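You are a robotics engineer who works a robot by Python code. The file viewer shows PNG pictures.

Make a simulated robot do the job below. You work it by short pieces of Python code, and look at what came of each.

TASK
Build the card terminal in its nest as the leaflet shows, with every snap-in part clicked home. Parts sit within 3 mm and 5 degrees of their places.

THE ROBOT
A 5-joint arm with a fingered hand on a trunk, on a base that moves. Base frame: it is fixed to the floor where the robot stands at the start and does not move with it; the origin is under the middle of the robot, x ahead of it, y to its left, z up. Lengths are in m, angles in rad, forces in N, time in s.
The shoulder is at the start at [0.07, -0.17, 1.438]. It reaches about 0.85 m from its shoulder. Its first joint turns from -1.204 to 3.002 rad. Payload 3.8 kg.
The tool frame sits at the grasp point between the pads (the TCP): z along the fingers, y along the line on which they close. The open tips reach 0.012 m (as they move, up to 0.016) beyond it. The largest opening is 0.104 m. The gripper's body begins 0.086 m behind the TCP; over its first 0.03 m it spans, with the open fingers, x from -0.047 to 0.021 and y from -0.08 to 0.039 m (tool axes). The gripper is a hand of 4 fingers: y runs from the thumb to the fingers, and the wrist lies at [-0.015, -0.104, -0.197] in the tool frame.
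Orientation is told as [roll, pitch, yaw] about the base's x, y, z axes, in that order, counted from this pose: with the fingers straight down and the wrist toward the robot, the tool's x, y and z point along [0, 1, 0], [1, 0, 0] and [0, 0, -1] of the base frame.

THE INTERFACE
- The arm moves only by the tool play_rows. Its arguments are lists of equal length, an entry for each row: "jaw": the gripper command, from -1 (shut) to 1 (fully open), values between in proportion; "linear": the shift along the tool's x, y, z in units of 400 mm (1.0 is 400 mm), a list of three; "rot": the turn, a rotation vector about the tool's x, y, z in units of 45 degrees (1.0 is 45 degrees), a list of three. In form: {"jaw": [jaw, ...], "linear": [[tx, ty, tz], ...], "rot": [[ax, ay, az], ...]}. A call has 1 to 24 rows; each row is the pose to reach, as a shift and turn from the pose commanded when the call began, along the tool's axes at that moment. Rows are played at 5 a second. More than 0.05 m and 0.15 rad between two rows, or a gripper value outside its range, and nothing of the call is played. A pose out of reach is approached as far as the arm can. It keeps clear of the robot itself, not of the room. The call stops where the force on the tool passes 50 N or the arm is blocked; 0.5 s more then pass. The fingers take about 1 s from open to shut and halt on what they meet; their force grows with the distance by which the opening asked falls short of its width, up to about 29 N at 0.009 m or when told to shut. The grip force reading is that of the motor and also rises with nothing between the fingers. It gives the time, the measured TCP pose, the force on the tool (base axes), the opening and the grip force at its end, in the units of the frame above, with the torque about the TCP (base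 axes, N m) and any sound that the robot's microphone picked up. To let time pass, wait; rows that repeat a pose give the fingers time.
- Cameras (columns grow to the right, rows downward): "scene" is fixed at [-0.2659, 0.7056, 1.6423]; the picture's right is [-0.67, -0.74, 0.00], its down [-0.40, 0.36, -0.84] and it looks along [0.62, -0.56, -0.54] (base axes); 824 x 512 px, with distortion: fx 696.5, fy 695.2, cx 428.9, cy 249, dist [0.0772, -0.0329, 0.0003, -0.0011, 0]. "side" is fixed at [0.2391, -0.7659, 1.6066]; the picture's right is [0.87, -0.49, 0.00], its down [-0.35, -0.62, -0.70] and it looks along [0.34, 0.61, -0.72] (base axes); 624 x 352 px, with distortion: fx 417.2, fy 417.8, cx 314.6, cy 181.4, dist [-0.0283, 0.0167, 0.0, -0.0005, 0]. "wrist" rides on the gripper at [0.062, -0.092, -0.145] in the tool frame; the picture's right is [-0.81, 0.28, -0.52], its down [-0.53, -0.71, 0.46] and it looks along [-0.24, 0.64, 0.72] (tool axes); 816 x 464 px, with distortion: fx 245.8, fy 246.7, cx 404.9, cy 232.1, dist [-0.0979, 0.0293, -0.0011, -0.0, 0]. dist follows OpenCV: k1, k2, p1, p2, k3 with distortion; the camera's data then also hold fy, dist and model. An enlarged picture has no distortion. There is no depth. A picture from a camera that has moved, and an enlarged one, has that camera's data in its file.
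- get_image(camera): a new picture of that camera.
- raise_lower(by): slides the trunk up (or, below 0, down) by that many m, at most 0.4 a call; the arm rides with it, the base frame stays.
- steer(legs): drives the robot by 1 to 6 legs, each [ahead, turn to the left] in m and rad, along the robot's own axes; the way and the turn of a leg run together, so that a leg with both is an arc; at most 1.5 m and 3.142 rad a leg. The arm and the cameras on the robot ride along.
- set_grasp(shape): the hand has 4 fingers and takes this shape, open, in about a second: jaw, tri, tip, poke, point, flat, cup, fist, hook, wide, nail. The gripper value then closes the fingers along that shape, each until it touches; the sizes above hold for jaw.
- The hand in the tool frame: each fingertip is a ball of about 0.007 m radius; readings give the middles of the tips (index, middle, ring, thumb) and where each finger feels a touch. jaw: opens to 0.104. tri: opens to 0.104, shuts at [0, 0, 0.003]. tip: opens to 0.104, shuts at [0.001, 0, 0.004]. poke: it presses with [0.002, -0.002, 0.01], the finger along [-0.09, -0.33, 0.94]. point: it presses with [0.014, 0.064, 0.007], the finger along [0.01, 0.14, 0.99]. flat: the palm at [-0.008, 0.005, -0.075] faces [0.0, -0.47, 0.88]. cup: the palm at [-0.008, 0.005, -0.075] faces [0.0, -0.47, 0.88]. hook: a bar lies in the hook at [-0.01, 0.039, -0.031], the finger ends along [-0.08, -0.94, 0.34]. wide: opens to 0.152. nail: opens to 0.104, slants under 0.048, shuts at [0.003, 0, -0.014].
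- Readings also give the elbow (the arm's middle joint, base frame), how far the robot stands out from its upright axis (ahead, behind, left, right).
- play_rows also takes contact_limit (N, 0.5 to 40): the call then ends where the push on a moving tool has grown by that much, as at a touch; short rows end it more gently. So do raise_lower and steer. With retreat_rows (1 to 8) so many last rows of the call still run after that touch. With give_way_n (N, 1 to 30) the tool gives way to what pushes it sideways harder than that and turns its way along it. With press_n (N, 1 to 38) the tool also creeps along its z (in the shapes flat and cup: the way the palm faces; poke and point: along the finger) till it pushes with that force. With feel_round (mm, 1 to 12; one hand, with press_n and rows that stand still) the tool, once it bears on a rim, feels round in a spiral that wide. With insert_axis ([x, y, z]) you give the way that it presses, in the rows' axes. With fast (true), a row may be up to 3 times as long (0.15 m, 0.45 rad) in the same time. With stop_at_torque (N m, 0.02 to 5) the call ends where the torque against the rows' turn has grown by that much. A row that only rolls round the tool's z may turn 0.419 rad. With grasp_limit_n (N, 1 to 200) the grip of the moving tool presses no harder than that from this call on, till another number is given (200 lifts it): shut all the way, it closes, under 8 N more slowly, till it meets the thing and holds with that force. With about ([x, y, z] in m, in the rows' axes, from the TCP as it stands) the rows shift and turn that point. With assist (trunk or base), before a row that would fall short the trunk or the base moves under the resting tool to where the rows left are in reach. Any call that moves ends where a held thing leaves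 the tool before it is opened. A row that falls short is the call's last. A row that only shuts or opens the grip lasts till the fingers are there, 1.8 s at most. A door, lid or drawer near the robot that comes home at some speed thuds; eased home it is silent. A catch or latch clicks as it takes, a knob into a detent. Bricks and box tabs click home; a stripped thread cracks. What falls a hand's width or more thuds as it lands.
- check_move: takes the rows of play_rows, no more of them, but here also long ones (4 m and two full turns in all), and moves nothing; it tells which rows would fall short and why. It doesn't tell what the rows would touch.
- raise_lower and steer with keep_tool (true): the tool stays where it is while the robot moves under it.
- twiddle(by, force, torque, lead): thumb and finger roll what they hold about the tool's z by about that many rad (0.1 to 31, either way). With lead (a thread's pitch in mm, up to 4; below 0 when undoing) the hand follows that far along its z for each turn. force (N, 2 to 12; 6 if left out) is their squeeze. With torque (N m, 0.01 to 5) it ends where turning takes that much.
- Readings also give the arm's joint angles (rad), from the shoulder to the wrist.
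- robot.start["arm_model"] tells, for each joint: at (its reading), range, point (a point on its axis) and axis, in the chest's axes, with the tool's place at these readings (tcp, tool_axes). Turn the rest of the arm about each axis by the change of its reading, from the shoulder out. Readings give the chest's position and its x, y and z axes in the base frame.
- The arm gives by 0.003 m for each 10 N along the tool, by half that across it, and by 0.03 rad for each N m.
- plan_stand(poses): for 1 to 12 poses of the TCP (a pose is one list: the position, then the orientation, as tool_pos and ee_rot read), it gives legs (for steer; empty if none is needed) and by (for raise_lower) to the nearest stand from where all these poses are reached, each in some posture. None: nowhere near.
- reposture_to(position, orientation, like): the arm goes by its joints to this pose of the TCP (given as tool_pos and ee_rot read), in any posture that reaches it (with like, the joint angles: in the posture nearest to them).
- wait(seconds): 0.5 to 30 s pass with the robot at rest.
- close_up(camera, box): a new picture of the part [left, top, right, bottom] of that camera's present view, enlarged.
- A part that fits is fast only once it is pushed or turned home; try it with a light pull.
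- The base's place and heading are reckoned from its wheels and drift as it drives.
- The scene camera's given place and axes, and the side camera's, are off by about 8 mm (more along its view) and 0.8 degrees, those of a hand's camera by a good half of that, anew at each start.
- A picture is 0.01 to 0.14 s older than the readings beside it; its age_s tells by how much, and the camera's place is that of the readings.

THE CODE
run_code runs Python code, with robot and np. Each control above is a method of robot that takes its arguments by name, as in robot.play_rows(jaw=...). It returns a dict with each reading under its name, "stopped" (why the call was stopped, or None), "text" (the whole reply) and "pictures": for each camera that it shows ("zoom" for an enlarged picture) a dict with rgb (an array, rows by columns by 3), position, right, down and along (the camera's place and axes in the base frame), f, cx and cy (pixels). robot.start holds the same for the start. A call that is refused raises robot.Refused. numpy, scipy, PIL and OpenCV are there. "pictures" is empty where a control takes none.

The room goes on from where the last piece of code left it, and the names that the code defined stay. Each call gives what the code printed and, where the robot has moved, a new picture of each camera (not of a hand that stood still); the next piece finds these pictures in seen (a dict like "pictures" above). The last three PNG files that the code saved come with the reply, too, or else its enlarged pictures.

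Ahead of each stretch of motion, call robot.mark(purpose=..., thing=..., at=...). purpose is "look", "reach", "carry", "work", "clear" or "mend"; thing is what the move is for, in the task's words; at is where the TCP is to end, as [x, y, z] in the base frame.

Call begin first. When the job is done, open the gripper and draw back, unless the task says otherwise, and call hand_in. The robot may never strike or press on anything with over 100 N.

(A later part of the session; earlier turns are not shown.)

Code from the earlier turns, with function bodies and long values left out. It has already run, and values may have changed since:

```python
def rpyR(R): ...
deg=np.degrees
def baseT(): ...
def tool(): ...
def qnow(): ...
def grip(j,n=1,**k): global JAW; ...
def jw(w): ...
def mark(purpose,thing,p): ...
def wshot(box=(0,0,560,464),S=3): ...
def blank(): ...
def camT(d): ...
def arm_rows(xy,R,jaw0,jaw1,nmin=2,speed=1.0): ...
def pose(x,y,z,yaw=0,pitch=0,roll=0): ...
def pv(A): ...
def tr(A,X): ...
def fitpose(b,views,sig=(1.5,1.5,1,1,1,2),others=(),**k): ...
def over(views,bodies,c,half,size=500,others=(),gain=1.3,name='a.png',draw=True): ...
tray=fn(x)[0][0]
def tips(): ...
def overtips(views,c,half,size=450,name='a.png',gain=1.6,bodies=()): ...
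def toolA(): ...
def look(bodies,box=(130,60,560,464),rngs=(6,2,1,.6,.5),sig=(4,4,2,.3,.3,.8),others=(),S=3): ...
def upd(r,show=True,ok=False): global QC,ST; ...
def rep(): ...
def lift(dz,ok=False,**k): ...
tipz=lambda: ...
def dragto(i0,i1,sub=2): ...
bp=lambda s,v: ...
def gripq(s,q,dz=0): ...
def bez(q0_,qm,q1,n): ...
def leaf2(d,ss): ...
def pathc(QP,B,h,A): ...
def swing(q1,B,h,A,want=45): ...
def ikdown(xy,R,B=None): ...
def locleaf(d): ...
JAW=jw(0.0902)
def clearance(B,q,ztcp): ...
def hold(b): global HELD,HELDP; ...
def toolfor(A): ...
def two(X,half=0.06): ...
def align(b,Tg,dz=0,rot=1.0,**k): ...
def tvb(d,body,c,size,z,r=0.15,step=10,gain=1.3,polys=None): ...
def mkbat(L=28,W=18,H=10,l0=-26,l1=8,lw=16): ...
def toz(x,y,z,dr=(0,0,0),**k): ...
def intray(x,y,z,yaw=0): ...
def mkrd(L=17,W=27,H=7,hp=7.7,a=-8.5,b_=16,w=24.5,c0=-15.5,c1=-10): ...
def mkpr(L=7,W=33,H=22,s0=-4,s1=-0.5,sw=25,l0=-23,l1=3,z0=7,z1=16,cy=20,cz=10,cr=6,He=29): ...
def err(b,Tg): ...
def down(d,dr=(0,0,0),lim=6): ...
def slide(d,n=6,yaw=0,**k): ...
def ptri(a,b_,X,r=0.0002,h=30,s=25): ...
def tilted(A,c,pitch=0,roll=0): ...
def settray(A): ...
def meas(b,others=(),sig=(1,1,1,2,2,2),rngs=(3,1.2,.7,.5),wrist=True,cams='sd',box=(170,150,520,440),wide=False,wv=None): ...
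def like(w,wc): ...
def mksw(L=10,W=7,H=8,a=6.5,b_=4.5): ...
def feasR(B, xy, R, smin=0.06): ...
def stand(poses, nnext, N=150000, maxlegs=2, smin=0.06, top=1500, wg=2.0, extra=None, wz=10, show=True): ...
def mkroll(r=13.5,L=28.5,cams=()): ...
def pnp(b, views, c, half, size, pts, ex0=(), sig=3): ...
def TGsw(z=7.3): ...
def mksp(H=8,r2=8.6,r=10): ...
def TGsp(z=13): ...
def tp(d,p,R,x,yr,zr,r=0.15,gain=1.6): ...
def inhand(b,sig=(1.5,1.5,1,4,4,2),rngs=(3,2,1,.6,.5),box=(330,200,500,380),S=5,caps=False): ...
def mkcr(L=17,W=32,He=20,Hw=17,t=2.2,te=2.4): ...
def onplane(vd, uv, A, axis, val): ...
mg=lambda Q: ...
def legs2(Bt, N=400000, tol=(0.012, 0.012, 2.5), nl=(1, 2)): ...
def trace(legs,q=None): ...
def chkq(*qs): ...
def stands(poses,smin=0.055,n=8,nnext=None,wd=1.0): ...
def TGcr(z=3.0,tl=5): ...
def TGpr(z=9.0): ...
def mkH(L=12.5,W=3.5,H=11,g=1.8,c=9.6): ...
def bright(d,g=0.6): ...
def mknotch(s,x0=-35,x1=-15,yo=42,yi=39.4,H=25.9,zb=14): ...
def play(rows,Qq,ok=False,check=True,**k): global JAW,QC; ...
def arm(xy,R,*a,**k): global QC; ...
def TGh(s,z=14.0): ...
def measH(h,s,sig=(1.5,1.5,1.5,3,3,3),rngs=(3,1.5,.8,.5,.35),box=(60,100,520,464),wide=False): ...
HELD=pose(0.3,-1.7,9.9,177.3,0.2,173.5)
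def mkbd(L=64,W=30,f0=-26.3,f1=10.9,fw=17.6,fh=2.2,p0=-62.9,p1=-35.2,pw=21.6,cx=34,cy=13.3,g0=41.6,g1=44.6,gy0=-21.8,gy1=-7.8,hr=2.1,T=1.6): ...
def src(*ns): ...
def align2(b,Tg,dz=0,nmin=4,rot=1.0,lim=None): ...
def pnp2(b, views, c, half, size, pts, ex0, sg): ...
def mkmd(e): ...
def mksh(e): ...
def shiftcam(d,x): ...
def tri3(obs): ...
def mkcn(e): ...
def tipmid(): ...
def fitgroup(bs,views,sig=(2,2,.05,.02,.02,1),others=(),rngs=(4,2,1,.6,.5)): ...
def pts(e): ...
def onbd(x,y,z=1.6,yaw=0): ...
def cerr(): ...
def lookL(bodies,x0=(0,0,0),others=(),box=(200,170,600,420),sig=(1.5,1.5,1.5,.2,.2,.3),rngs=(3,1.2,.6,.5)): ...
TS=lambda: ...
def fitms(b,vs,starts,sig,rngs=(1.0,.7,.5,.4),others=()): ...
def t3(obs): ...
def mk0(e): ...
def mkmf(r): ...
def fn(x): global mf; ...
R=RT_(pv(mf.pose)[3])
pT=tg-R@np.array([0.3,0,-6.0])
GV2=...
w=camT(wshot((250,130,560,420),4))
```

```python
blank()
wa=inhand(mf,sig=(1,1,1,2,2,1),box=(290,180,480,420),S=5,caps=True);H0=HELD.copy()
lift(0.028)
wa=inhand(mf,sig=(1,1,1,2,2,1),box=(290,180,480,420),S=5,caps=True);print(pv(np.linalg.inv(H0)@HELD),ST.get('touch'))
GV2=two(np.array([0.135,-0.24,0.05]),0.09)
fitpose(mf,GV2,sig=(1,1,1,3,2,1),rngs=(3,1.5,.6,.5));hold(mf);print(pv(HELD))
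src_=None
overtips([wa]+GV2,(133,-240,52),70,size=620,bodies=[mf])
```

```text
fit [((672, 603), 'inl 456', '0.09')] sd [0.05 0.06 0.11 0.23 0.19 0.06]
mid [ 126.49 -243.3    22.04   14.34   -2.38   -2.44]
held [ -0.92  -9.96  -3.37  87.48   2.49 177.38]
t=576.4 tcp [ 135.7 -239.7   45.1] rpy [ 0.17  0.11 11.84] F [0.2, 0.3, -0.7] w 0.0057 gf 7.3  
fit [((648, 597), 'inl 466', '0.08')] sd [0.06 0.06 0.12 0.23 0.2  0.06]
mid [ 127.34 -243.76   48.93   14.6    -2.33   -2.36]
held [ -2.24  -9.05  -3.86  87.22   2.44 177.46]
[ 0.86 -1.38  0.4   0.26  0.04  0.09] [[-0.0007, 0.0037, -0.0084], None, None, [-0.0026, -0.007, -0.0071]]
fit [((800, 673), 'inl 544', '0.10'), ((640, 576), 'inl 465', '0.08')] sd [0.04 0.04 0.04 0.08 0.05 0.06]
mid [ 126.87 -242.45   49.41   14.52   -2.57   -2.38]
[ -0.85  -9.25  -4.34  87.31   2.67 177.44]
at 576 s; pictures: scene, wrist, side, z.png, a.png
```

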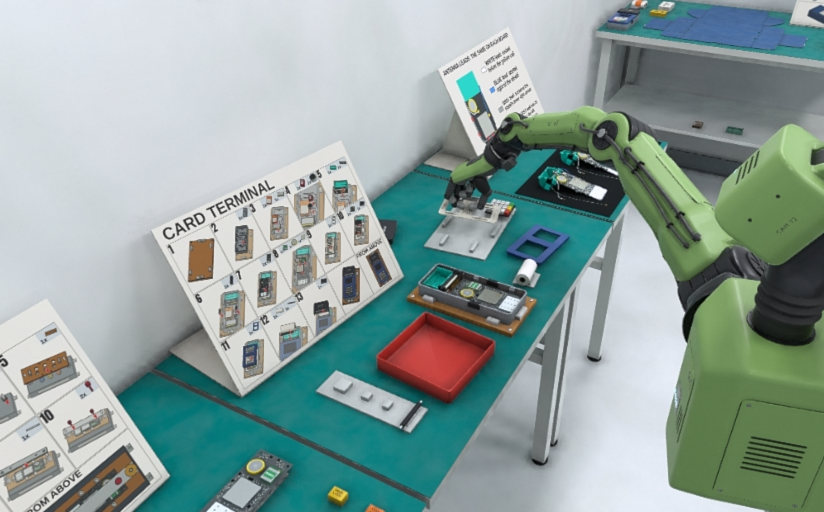

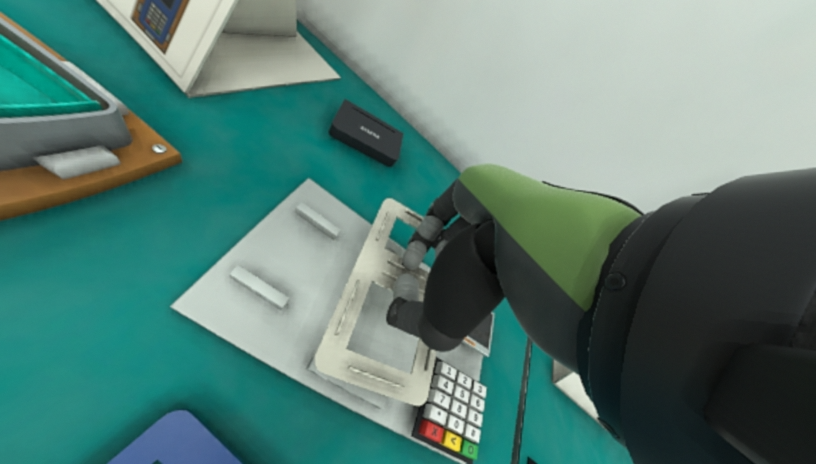

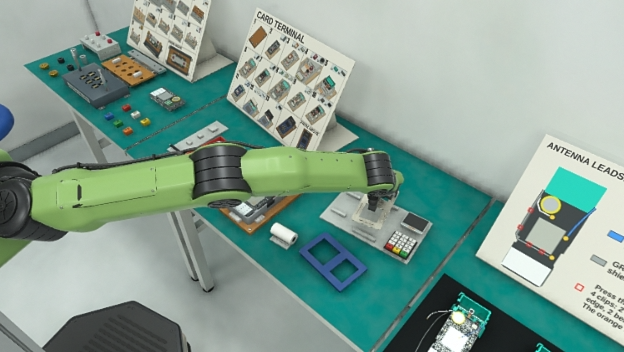

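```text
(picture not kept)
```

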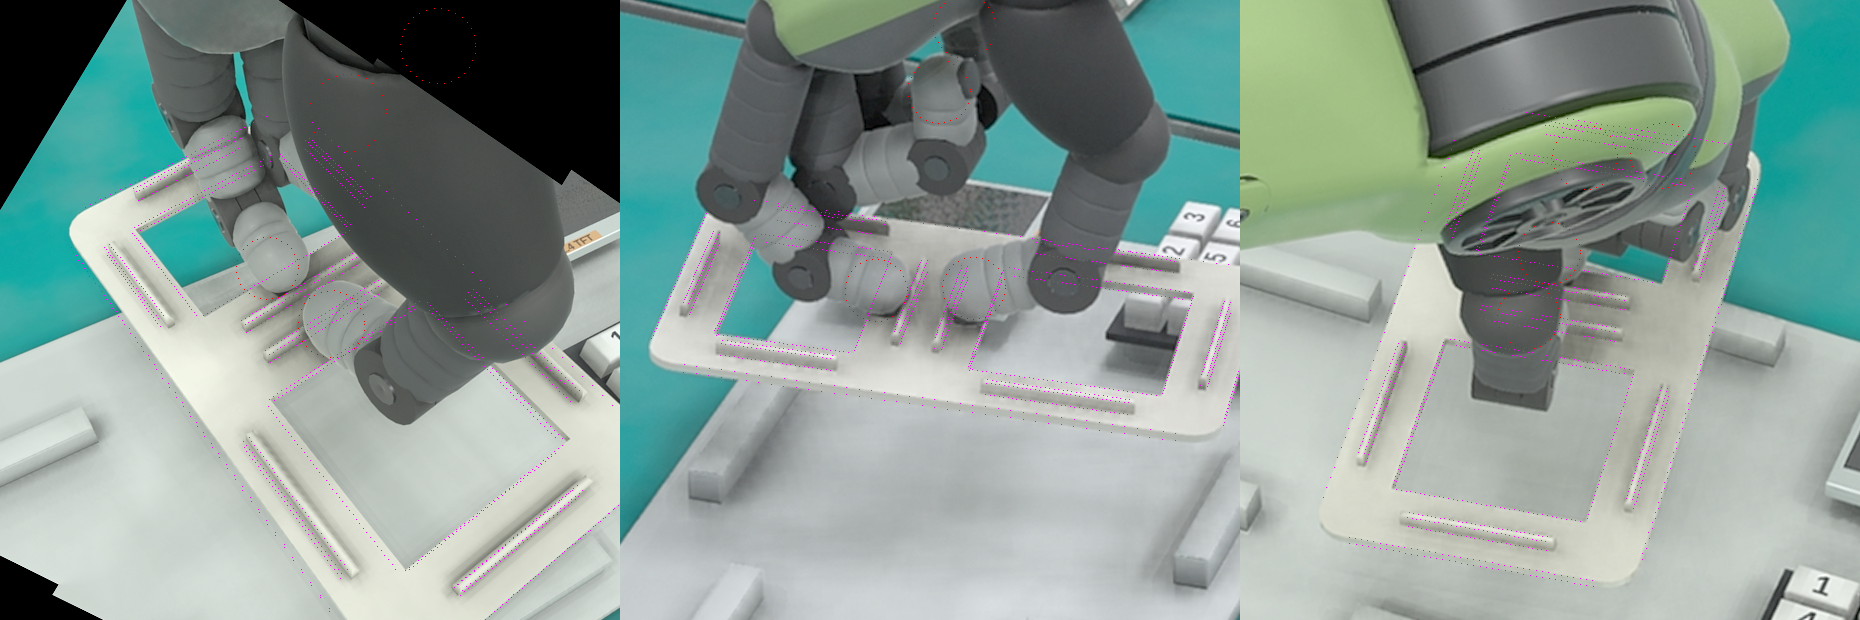

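```python
blank()
TM=lambda:intray(-30,0,23,0)
p,R=toolfor(TM());print(p,deg(rpyR(R)))
rows,zs,Qq=arm_rows(p[:2],R,JAW,JAW,speed=0.65);print(zs.round(3),Qq[-1].round(2),min(clearance(baseT(),q,0.1) for q in Qq))
lift(0.05-zs.min())
play(rows,Qq);rep()
vs=meas(mf,sig=(2,2,2,3,2,1),rngs=(4,2,1,.6,.5),wide=True,box=(130,100,560,464))
fitpose(mf,vs,sig=(1,1,1,3,1,1),rngs=(2,1,.6,.5),others=[tray])
print(err(mf,TM()));hold(mf);print(pv(HELD))
over(vs,[mf,tray],(-30,0,45),85,size=600)
```

```text
[-0.0212  0.001   0.0283] [ 2.3689  2.8526 -2.5094]
[ 0.045  0.037  0.018 -0.006 -0.031 -0.055 -0.076 -0.095 -0.11  -0.123 -0.132 -0.139 -0.144 -0.147 -0.149 -0.151 -0.152 -0.152 -0.153] [-1.1   2.25  2.   -0.62  2.54] 0.10604053814697575
t=579.2 tcp [ 137.3 -241.1  248. ] rpy [ 0.11  0.11 11.84] F [-0.2, 0.0, 0.6] w 0.0057 gf 7.3  
t=583.9 tcp [-19.5   0.5  52.1] rpy [ 2.29  2.86 -2.2 ] F [0.0, 0.2, -1.0] w 0.0059 gf 7.0  
tray [-0.26  0.33  9.99  0.06  0.07 -0.06]
fit [((733, 638), 'inl 523', '0.04')] sd [0.05 0.05 0.14 0.09 0.07 0.02]
cam moved [-0.7   1.    0.11 -0.12  0.04 -0.1 ]
tcp moved by [-0.7   1.    0.11] turn [-0.12  0.04 -0.1 ]
fit [((709, 449), 'inl 282', '0.19'), ((813, 516), 'inl 298', '0.20'), ((677, 440), 'inl 167', '0.35')] sd [0.04 0.05 0.05 0.11 0.06 0.07]
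mid [-28.17   3.17  57.64  -1.44   4.94  -0.41]
in shell [-27.96   2.82  47.63  -1.5    4.87  -0.35]
fit [((700, 471), 'inl 274', '0.23'), ((811, 626), 'inl 476', '0.12'), ((680, 473), 'inl 316', '0.14')] sd [0.04 0.05 0.06 0.11 0.04 0.07]
mid [-28.69   2.6   57.61  -2.88   6.22   0.5 ]
[ 1.54  2.28 24.59  0.72  6.14 -2.97]
[  0.95  -8.74  -4.98  90.71  -3.33 178.24]
at 584 s; pictures: scene, wrist, side, z.png, a.png
```

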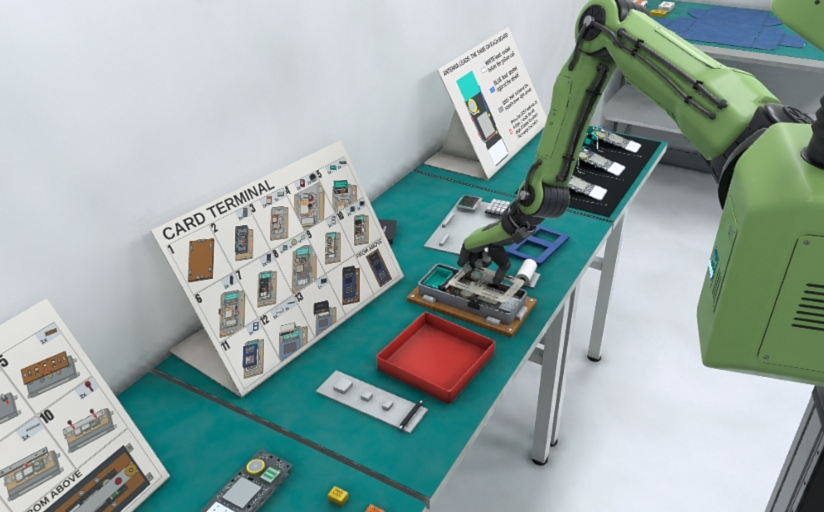

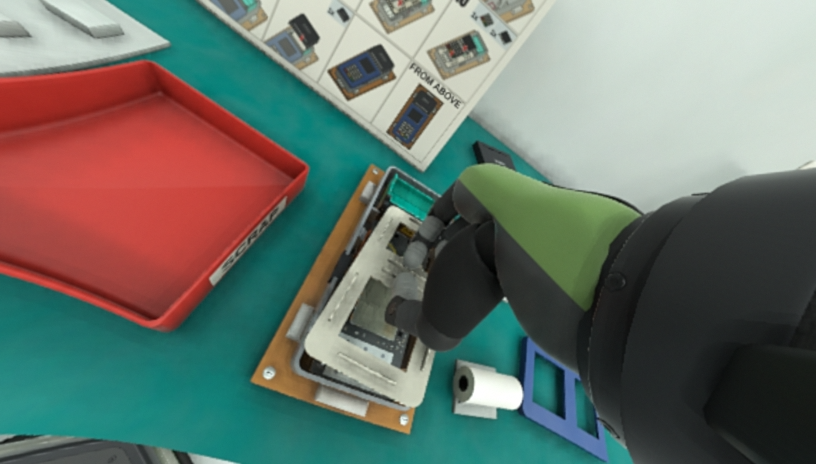

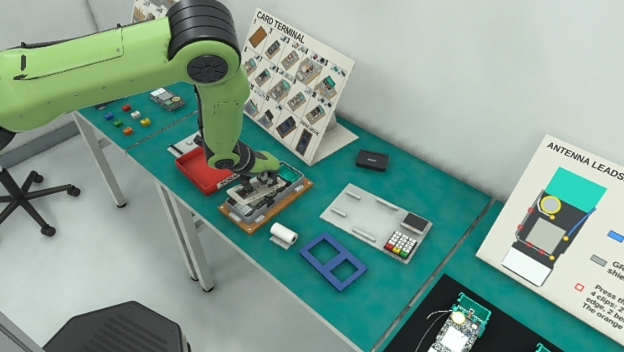

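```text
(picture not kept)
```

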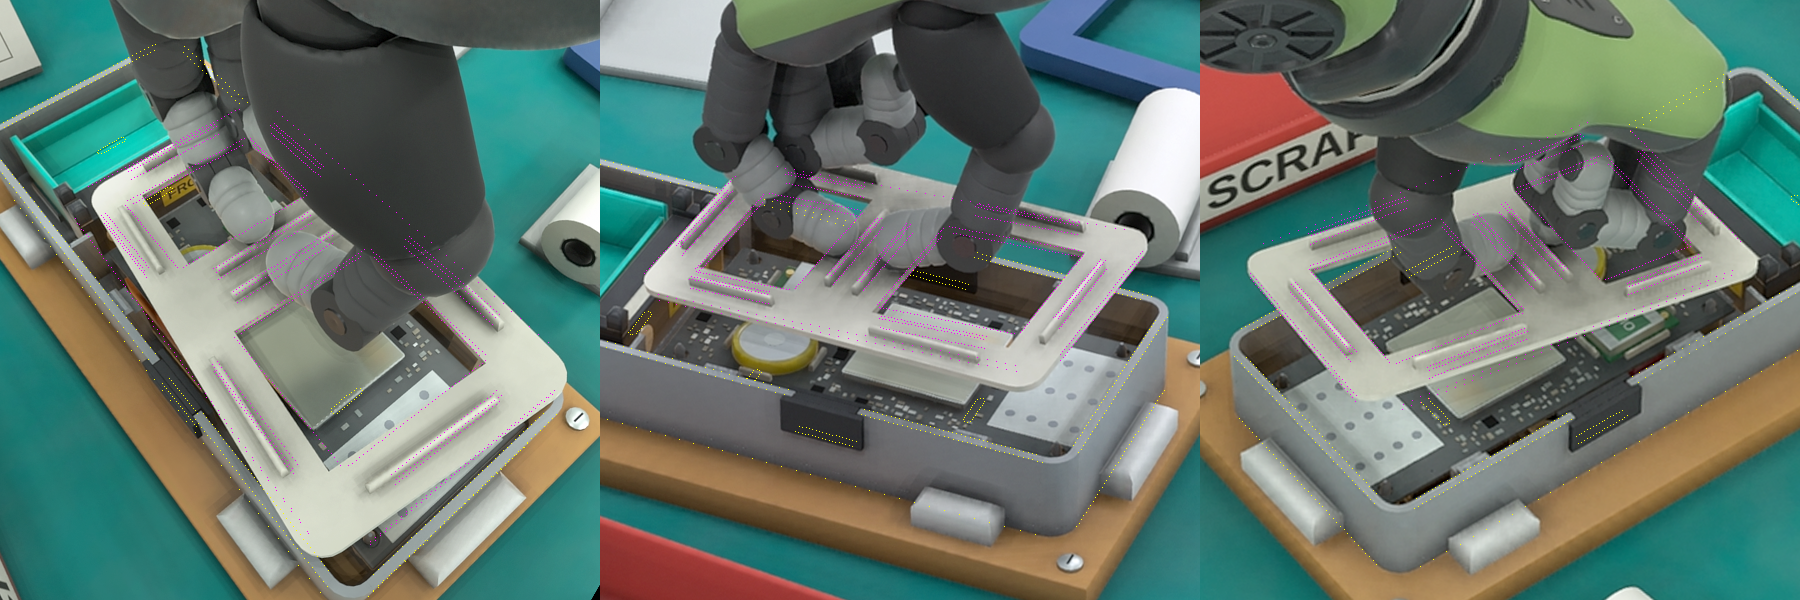

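```python
blank()
def pts(e):
    return [(0,(-50,22,2),(327,467)),(0,(-50,-22,2),(485,362)),(0,(-6,22,2),(235,327)),(0,(20,22,2),(174,263)),(0,(52,22,2),(132,196)),
    (1,(-50,22,2),(418,342)),(1,(-50,-22,2),(484,248)),(1,(-6,22,2),(270,311)),(1,(52,22,2),(96,267)),(1,(20,22,2),(194,293)),
    (2,(-50,-22,2),(188,356)),(2,(-50,22,2),(100,264)),(2,(-6,-22,2),(320,310)),(2,(20,-22,2),(403,281))]
pnp2(mf,vs,(-30,0,45),85,600,pts,[0.],[1])
fitpose(mf,vs,sig=(1,1,1,1.5,1,1),rngs=(2,1,.6,.5),others=[tray])
print(err(mf,TM()),ST.get('touch'));hold(mf);print(pv(HELD))
over(vs,[mf],(-30,0,45),85,size=600)
```

```text
pnp [-27.67   1.69  58.04  -6.08   6.41  -3.95] [ 0.    0.88  0.76 -0.88  0.61] res [0.76 1.14 1.78 2.14 0.21 1.98 0.97 0.75 0.54 0.69 0.9  1.84 0.94 0.27]
fit [((727, 628), 'inl 598', '0.09'), ((819, 736), 'inl 698', '0.06'), ((712, 611), 'inl 539', '0.10')] sd [0.02 0.02 0.03 0.05 0.03 0.03]
mid [-28.31   0.49  56.9   -7.68   5.84  -6.8 ]
[ 1.92  0.17 23.88 -6.34  6.2  -7.38] [[-0.0001, 0.0033, -0.0081], None, None, [-0.0001, -0.0069, -0.0087]]
[ -1.17  -8.24  -4.38  95.47  -2.77 171.19]
at 584 s; pictures: z.png, a.png
```

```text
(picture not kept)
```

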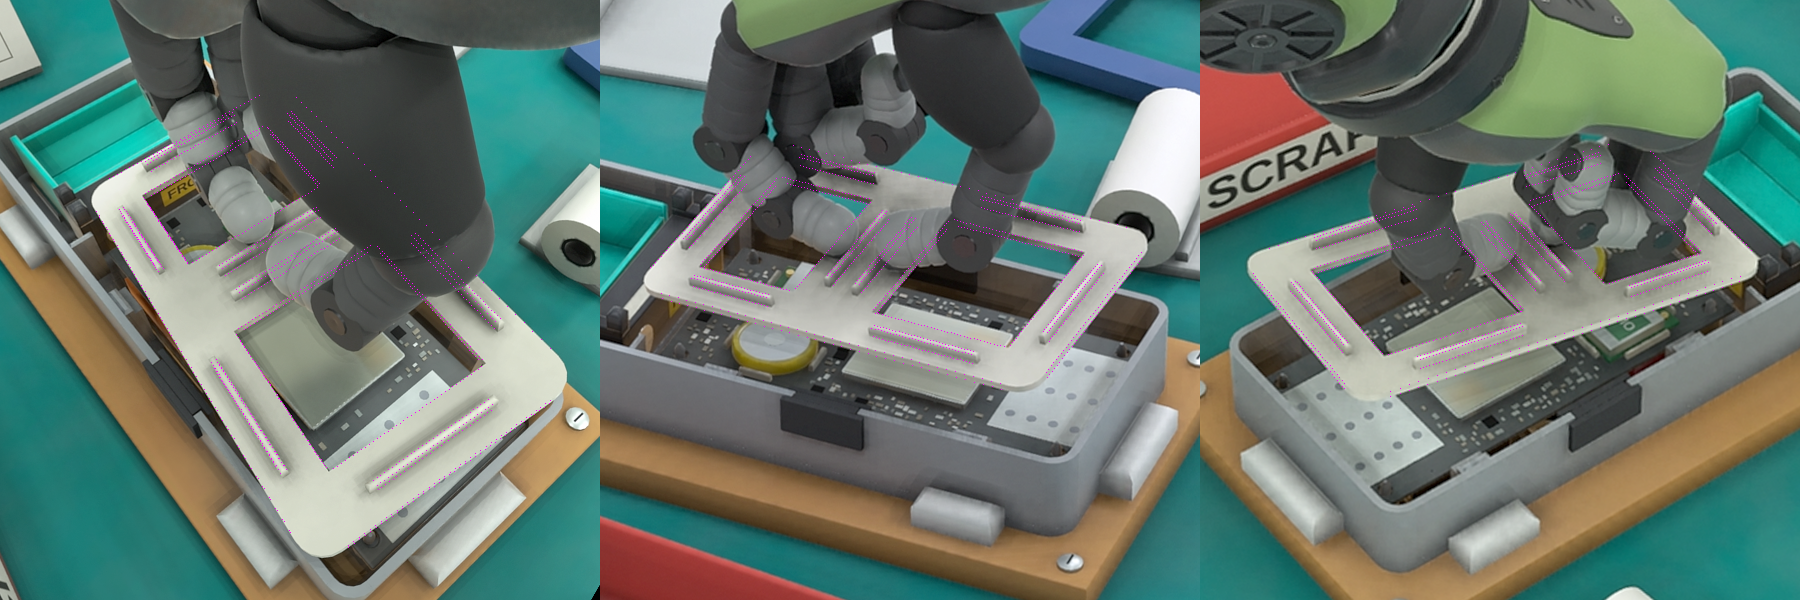

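```python
blank()
align2(mf,TM(),dz=10,nmin=7,lim=3)
vs=meas(mf,sig=(1.5,1.5,1.5,3,3,3),rngs=(6,3,1.5,.6,.5),box=(130,100,560,464))
fitpose(mf,vs,sig=(1,1,1,2,1,1),rngs=(2,1,.6,.5),others=[tray])
print(err(mf,TM()),ST.get('touch'));hold(mf);print(pv(HELD))
over(vs,[mf],(-30,0,40),85,size=600)
```

```text
align by [ -1.7    1.35 -12.79] [ 6.34 -6.2   7.38]
t=589.4 tcp [-21.8   1.9  39. ] rpy [ 8.65 -3.61  4.57] F [0.1, 0.1, 0.6] w 0.0051 gf 6.9  
tray [-0.36  0.42  9.98  0.07  0.07 -0.06]
fit [((546, 485), 'inl 460', '0.03')] sd [0.03 0.04 0.09 0.1  0.05 0.03]
cam moved [-1.03 -0.42 -1.23  0.03 -0.01 -0.01]
tcp moved by [-1.03 -0.42 -1.23] turn [ 0.03 -0.01 -0.01]
fit [((737, 684), 'inl 616', '0.07'), ((827, 711), 'inl 594', '0.09'), ((614, 542), 'inl 455', '0.09')] sd [0.02 0.02 0.03 0.06 0.04 0.04]
mid [-32.18  -0.01  42.34   2.69  -5.46   0.04]
in shell [-31.87  -0.42  32.33   2.62  -5.54   0.1 ]
fit [((737, 684), 'inl 615', '0.07'), ((827, 711), 'inl 594', '0.09'), ((614, 542), 'inl 455', '0.09')] sd [0.02 0.02 0.03 0.06 0.04 0.04]
mid [-32.18  -0.01  42.34   2.69  -5.47   0.04]
[-1.86 -0.41  9.33  0.24 -5.53  2.63] [[-0.0012, 0.0039, -0.0069], None, None, [-0.0022, -0.0075, -0.0069]]
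[  0.09  -9.11  -5.24  91.56   2.12 171.27]
at 589 s; pictures: scene, wrist, side, z.png, a.png
```

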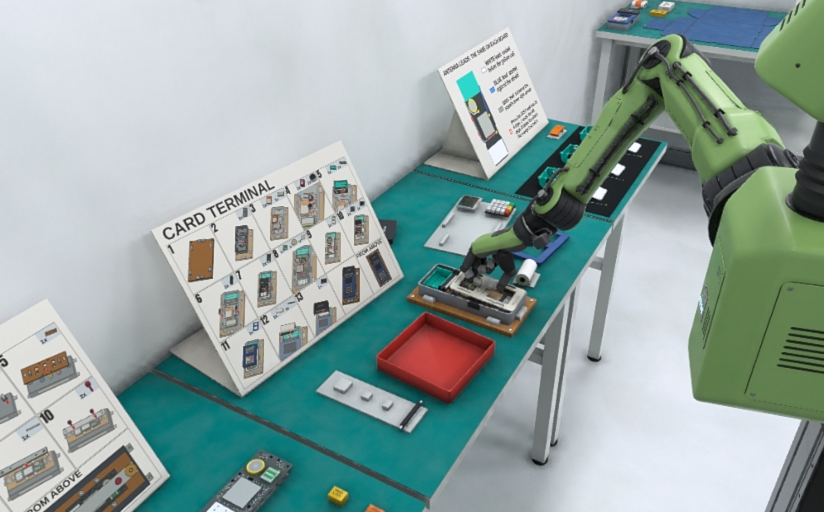

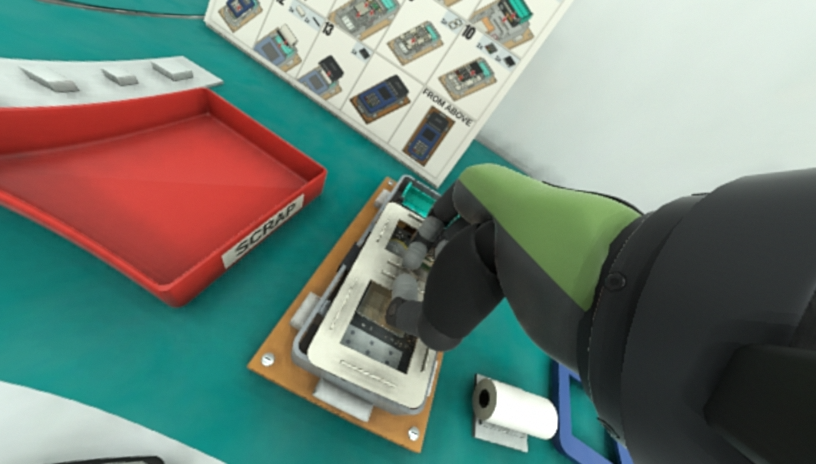

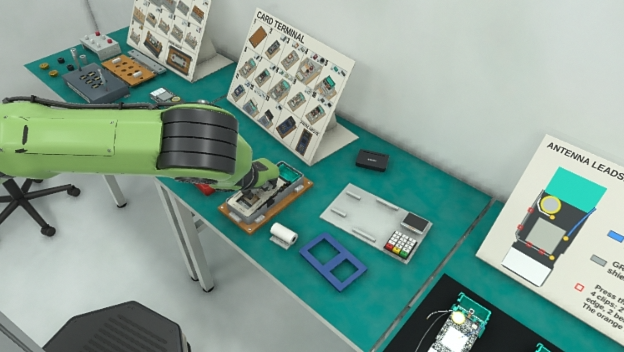

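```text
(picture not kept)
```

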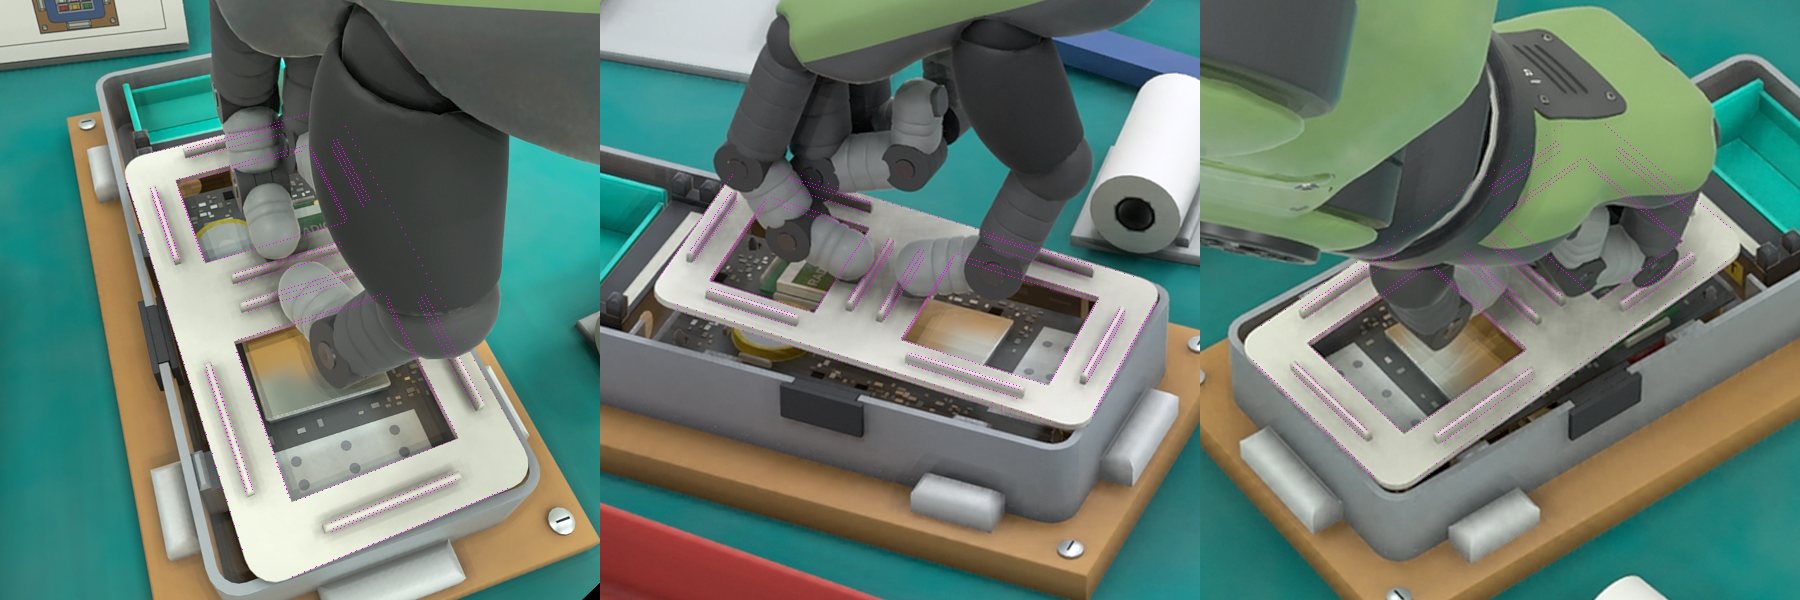

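```python
blank()
Tg=intray(-29.6,0,23,0)@pose(0,0,0,0,-2.5,0)
align2(mf,Tg,dz=6.0,nmin=4,lim=2.5)
vs=meas(mf,sig=(1.5,1.5,1.5,3,3,3),rngs=(6,3,1.5,.6,.5),box=(130,100,560,464))
fitpose(mf,vs,sig=(1,1,1,2,1,1),rngs=(2,1,.6,.5),others=[tray])
print(err(mf,TM()),ST.get('touch'));hold(mf);print(pv(HELD))
C_=np.array([[65,36,0],[65,-36,0],[-65,36,0],[-65,-36,0.]]);print((tr(np.linalg.inv(tray.pose)@mf.pose,C_)).round(2))
over(vs,[mf],(-30,0,38),85,size=600)
```

```text
align by [ 2.06 -0.03 -3.82] [-0.18  3.03 -2.63]
t=591.3 tcp [-21.4   1.6  34.2] rpy [ 8.54 -0.57  2.21] F [0.0, -0.1, -1.0] w 0.005 gf 7.0  
tray [-0.37  0.42  9.98  0.05  0.07 -0.06]
fit [((620, 582), 'inl 537', '0.04')] sd [0.03 0.03 0.08 0.1  0.04 0.03]
cam moved [-0.28 -0.38  0.82  0.12 -0.05  0.01]
tcp moved by [-0.28 -0.38  0.82] turn [ 0.12 -0.05  0.01]
fit [((731, 681), 'inl 644', '0.09'), ((827, 736), 'inl 673', '0.07'), ((620, 543), 'inl 484', '0.07')] sd [0.02 0.02 0.03 0.06 0.04 0.04]
mid [-29.87   1.04  38.43  -1.3   -3.51   0.2 ]
in shell [-29.53   0.61  28.41  -1.35  -3.57   0.26]
fit [((731, 681), 'inl 646', '0.09'), ((827, 737), 'inl 673', '0.07'), ((620, 544), 'inl 485', '0.07')] sd [0.02 0.02 0.03 0.06 0.04 0.04]
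mid [-29.87   1.04  38.43  -1.3   -3.51   0.2 ]
[ 0.47  0.62  5.41  0.22 -3.58 -1.33] [[-0.0012, 0.004, -0.0071], None, None, [-0.0011, -0.0078, -0.0062]]
[  0.68  -8.12  -3.39  93.05   3.43 171.63]
[[ 36.16  35.08  32.62]
 [ 34.49 -36.9   32.3 ]
 [-93.55  38.13  24.52]
 [-95.22 -33.85  24.2 ]]
at 591 s; pictures: scene, wrist, side, z.png, a.png
```

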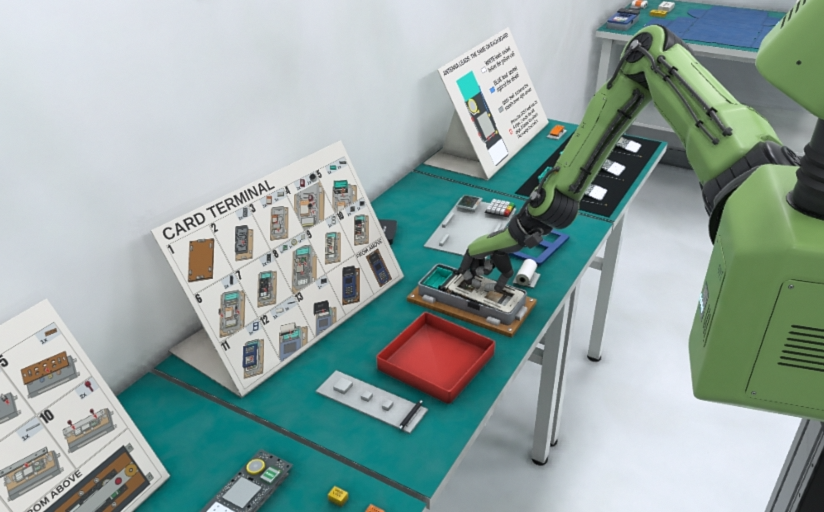

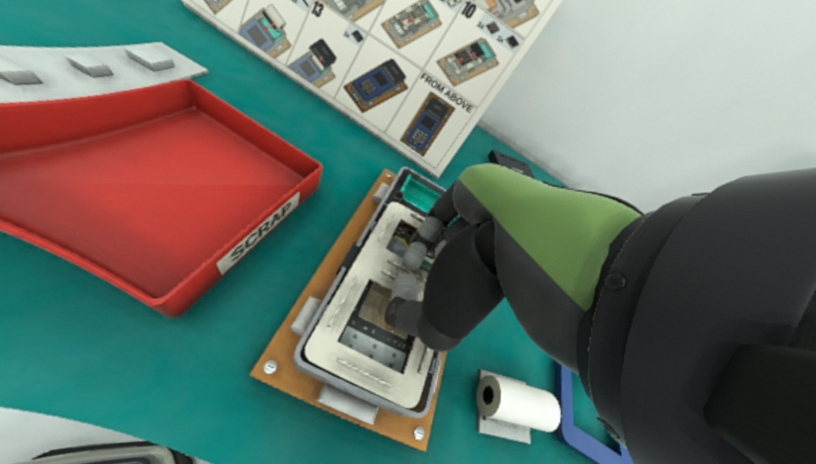

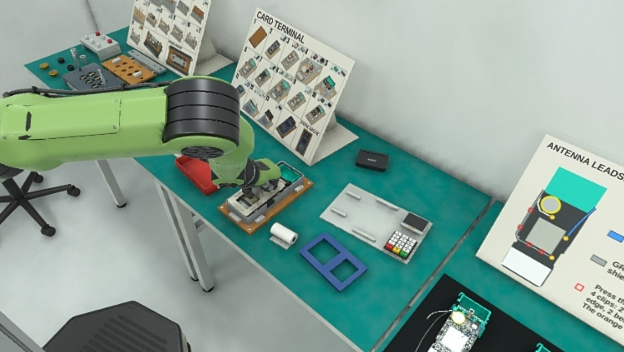

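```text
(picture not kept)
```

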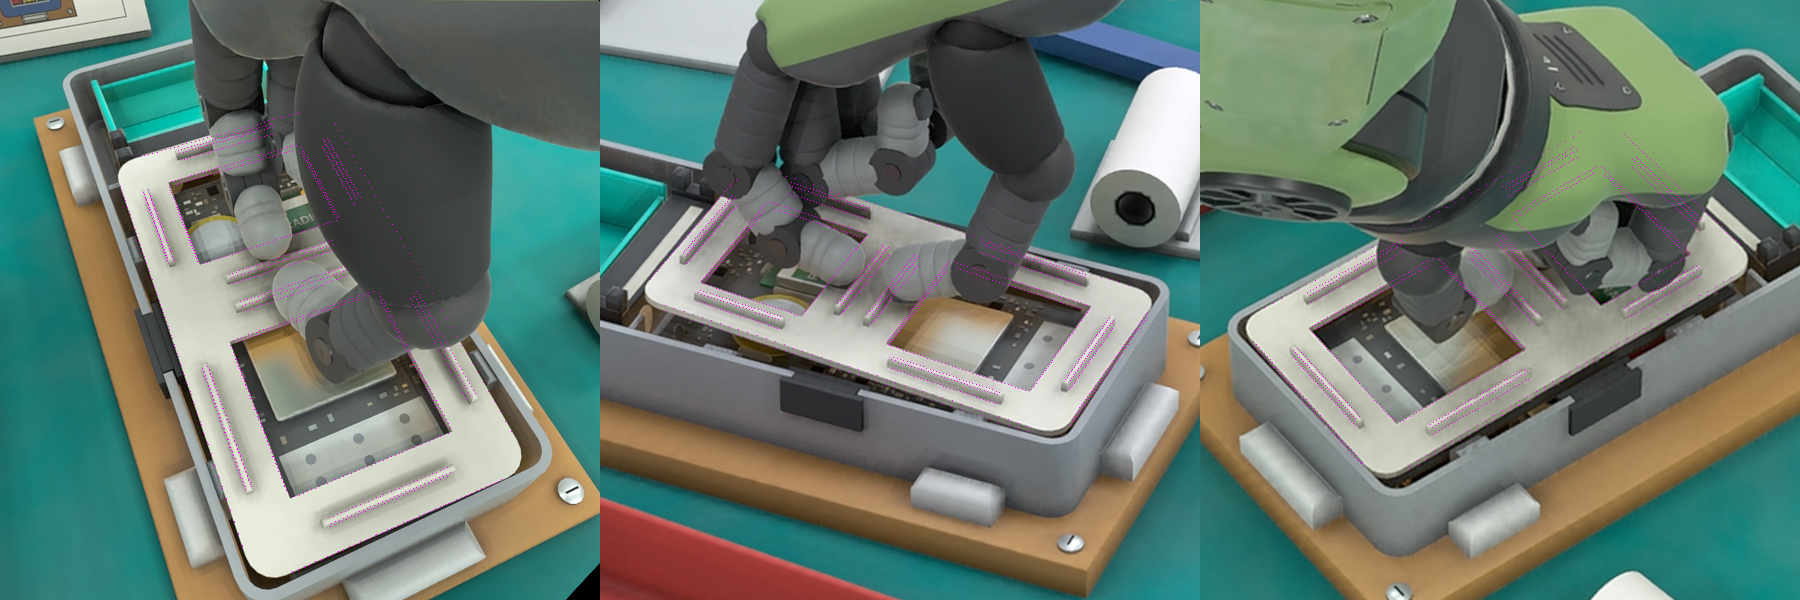

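```python
blank()
Tg=intray(-29.9,0,23,0)@pose(0,0,0,0,-1.8,0)
align2(mf,Tg,dz=3.6,nmin=3,lim=2.5)
vs=meas(mf,sig=(1.5,1.5,1.5,2,2,2),rngs=(4,2,1.2,.6,.5),box=(130,100,560,464))
print(err(mf,TM()),ST.get('touch'));hold(mf);print(pv(HELD))
print((tr(np.linalg.inv(tray.pose)@mf.pose,C_)).round(2))
over(vs,[mf],(-30,0,36),85,size=600)
```

```text
align by [-0.49 -0.44 -2.06] [-0.24  1.78  1.33]
t=593.0 tcp [-22.5   0.2  33.4] rpy [8.19 1.26 3.03] F [0.5, 0.2, -0.7] w 0.005 gf 6.5  
tray [-0.37  0.4  10.    0.05  0.07 -0.06]
fit [((621, 565), 'inl 549', '0.03')] sd [0.02 0.03 0.08 0.1  0.05 0.03]
cam moved [ 1.43 -0.03 -0.4   0.02 -0.15  0.08]
tcp moved by [ 1.43 -0.03 -0.4 ] turn [ 0.02 -0.15  0.08]
fit [((739, 694), 'inl 650', '0.10'), ((830, 741), 'inl 686', '0.07'), ((628, 549), 'inl 503', '0.07')] sd [0.02 0.02 0.03 0.06 0.04 0.04]
mid [-30.29  -0.1   37.15  -0.17  -1.81  -1.05]
in shell [-29.96  -0.5   27.11  -0.23  -1.88  -0.99]
[ 0.05 -0.49  4.11 -1.   -1.88 -0.24] [[-0.0009, 0.0047, -0.0074], None, None, [-0.0012, -0.0086, -0.0069]]
[  0.81  -9.32  -3.91  92.81   3.51 170.82]
[[ 35.17  35.24  28.63]
 [ 34.85 -36.75  29.87]
 [-94.76  35.75  24.35]
 [-95.08 -36.24  25.6 ]]
at 593 s; pictures: scene, wrist, side, z.png, a.png
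```

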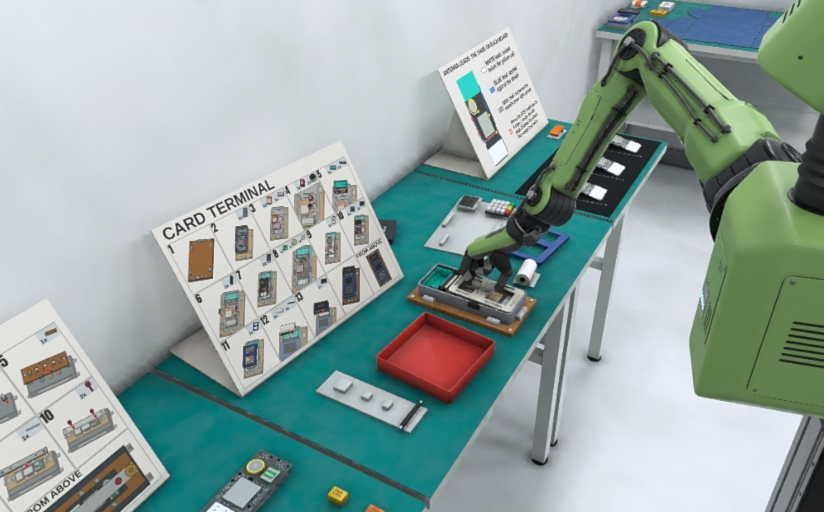

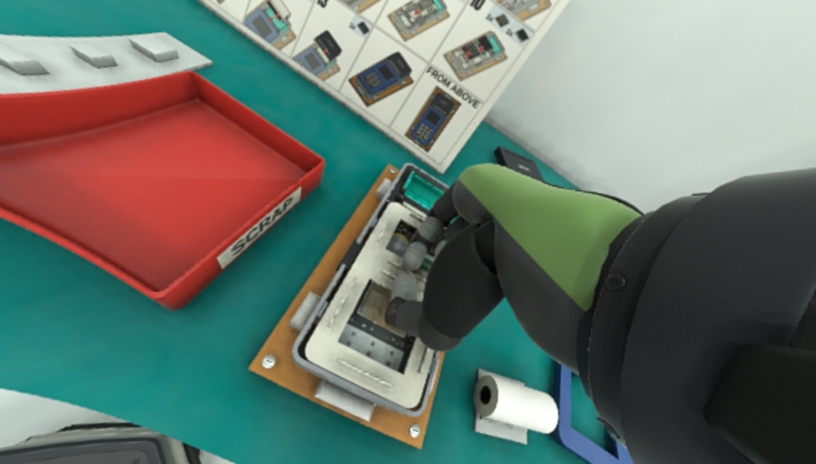

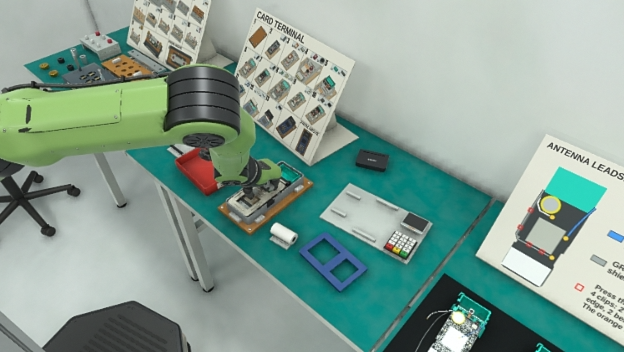

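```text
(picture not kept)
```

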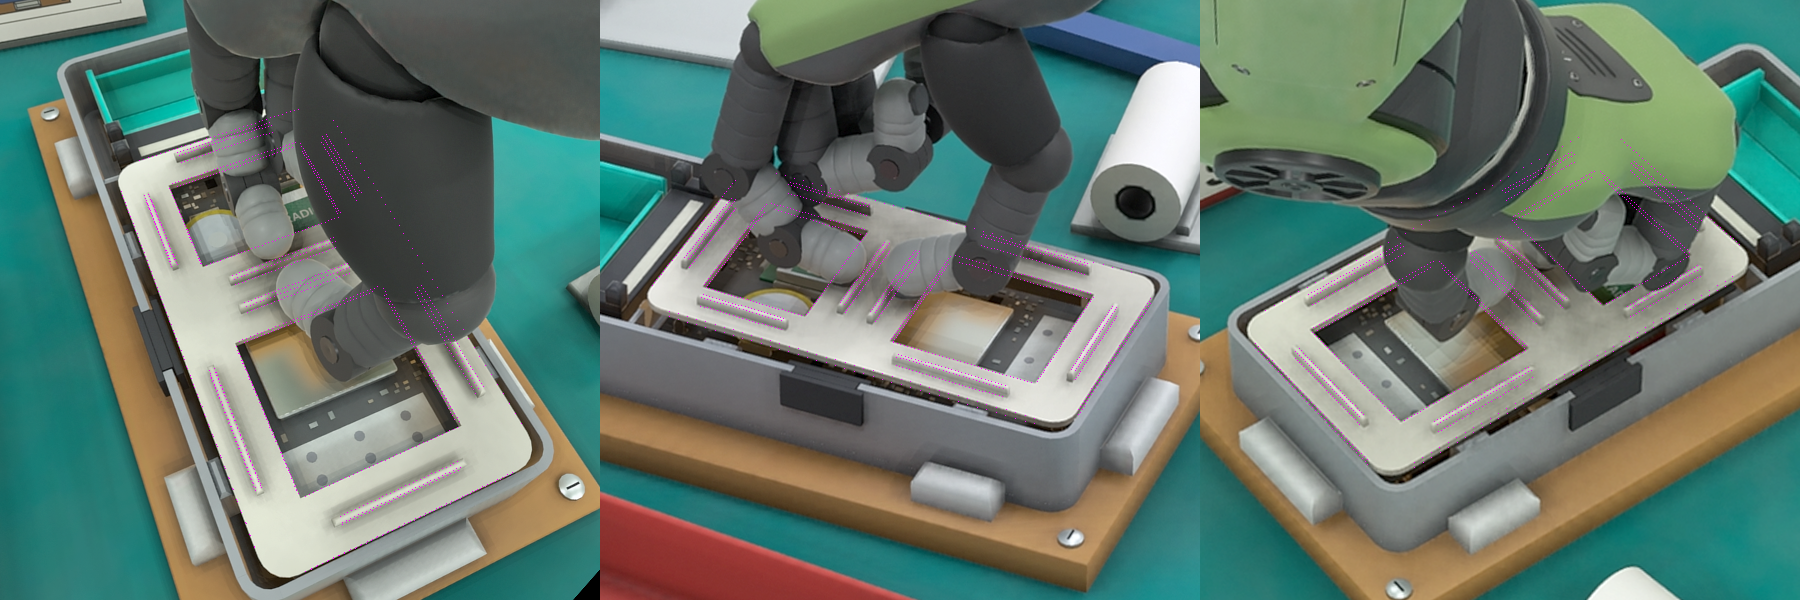

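```python
blank()
r=down([0,0.5,-6.0],(0,0,0.2),lim=4)
mf.pose=TM()@pose(0,0,0.5)
vs=meas(mf,sig=(1,1,1.5,1.5,1,1),rngs=(4,2,1.2,.6,.5),box=(130,100,560,464))
print(err(mf,TM()),ST.get('touch'))
print((tr(np.linalg.inv(tray.pose)@mf.pose,C_)).round(2))
over(vs,[mf],(-30,0,34),85,size=600)
```

```text
t=594.8 tcp [-19.6   0.6  31.4] rpy [8.25 0.97 3.68] F [0.8, 0.3, 1.7] w 0.006 gf 7.2 the force on the tool changed by as much as was asked; the commanded pose is now the measured one 
tray [-0.07  0.45  9.98  0.06  0.07 -0.06]
fit [((613, 558), 'inl 539', '0.03')] sd [0.02 0.03 0.09 0.1  0.05 0.03]
cam moved [-0.5   1.48 -0.6   0.   -0.05  0.04]
tcp moved by [-0.5   1.48 -0.6 ] turn [ 0.   -0.05  0.04]
fit [((720, 662), 'inl 489', '0.09'), ((826, 714), 'inl 661', '0.07'), ((628, 518), 'inl 481', '0.07')] sd [0.02 0.02 0.03 0.06 0.04 0.04]
mid [-29.2   -0.55  35.96   4.17   0.6    0.65]
in shell [-29.16  -0.99  25.94   4.11   0.52   0.71]
[ 0.85 -0.99  2.94  0.69  0.55  4.1 ] [[-0.0012, 0.0038, -0.0075], None, None, [-0.001, -0.0072, -0.0078]]
[[ 33.1   39.57  25.79]
 [ 38.25 -32.24  24.9 ]
 [-96.56  30.26  26.98]
 [-91.41 -41.55  26.09]]
at 595 s; pictures: scene, wrist, side, z.png, a.png
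```

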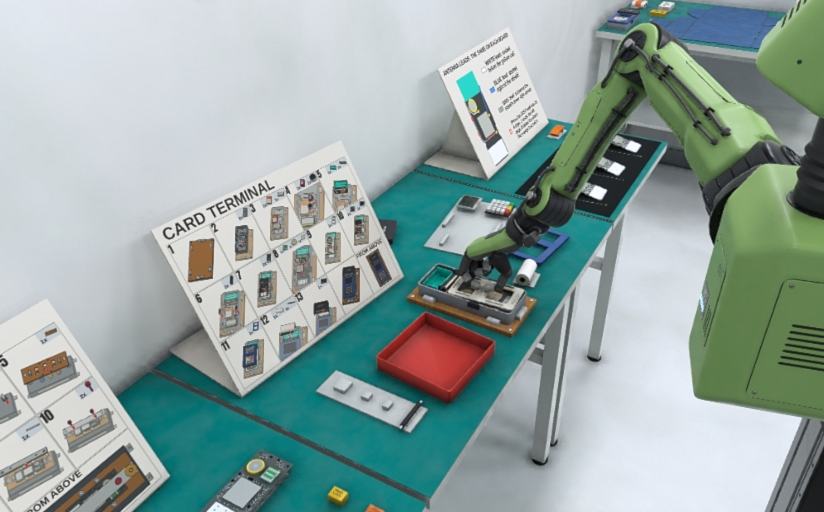

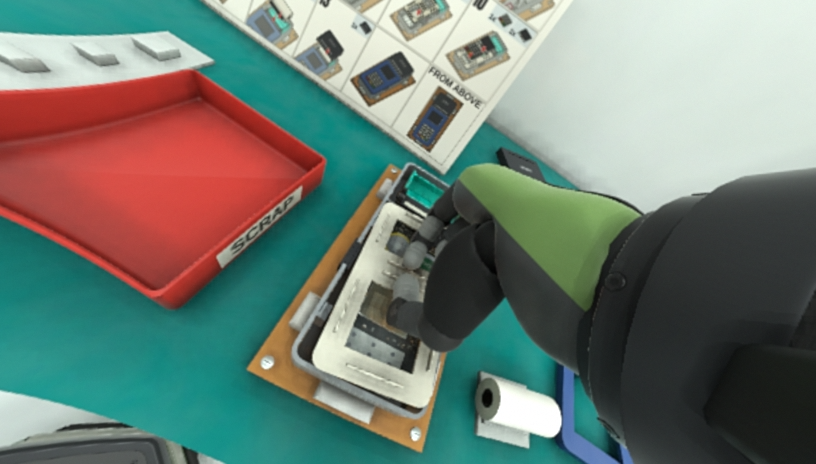

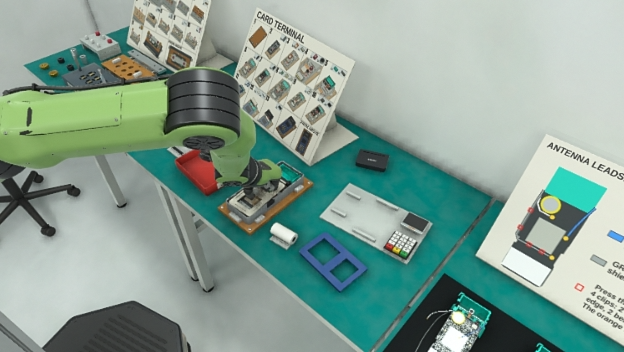

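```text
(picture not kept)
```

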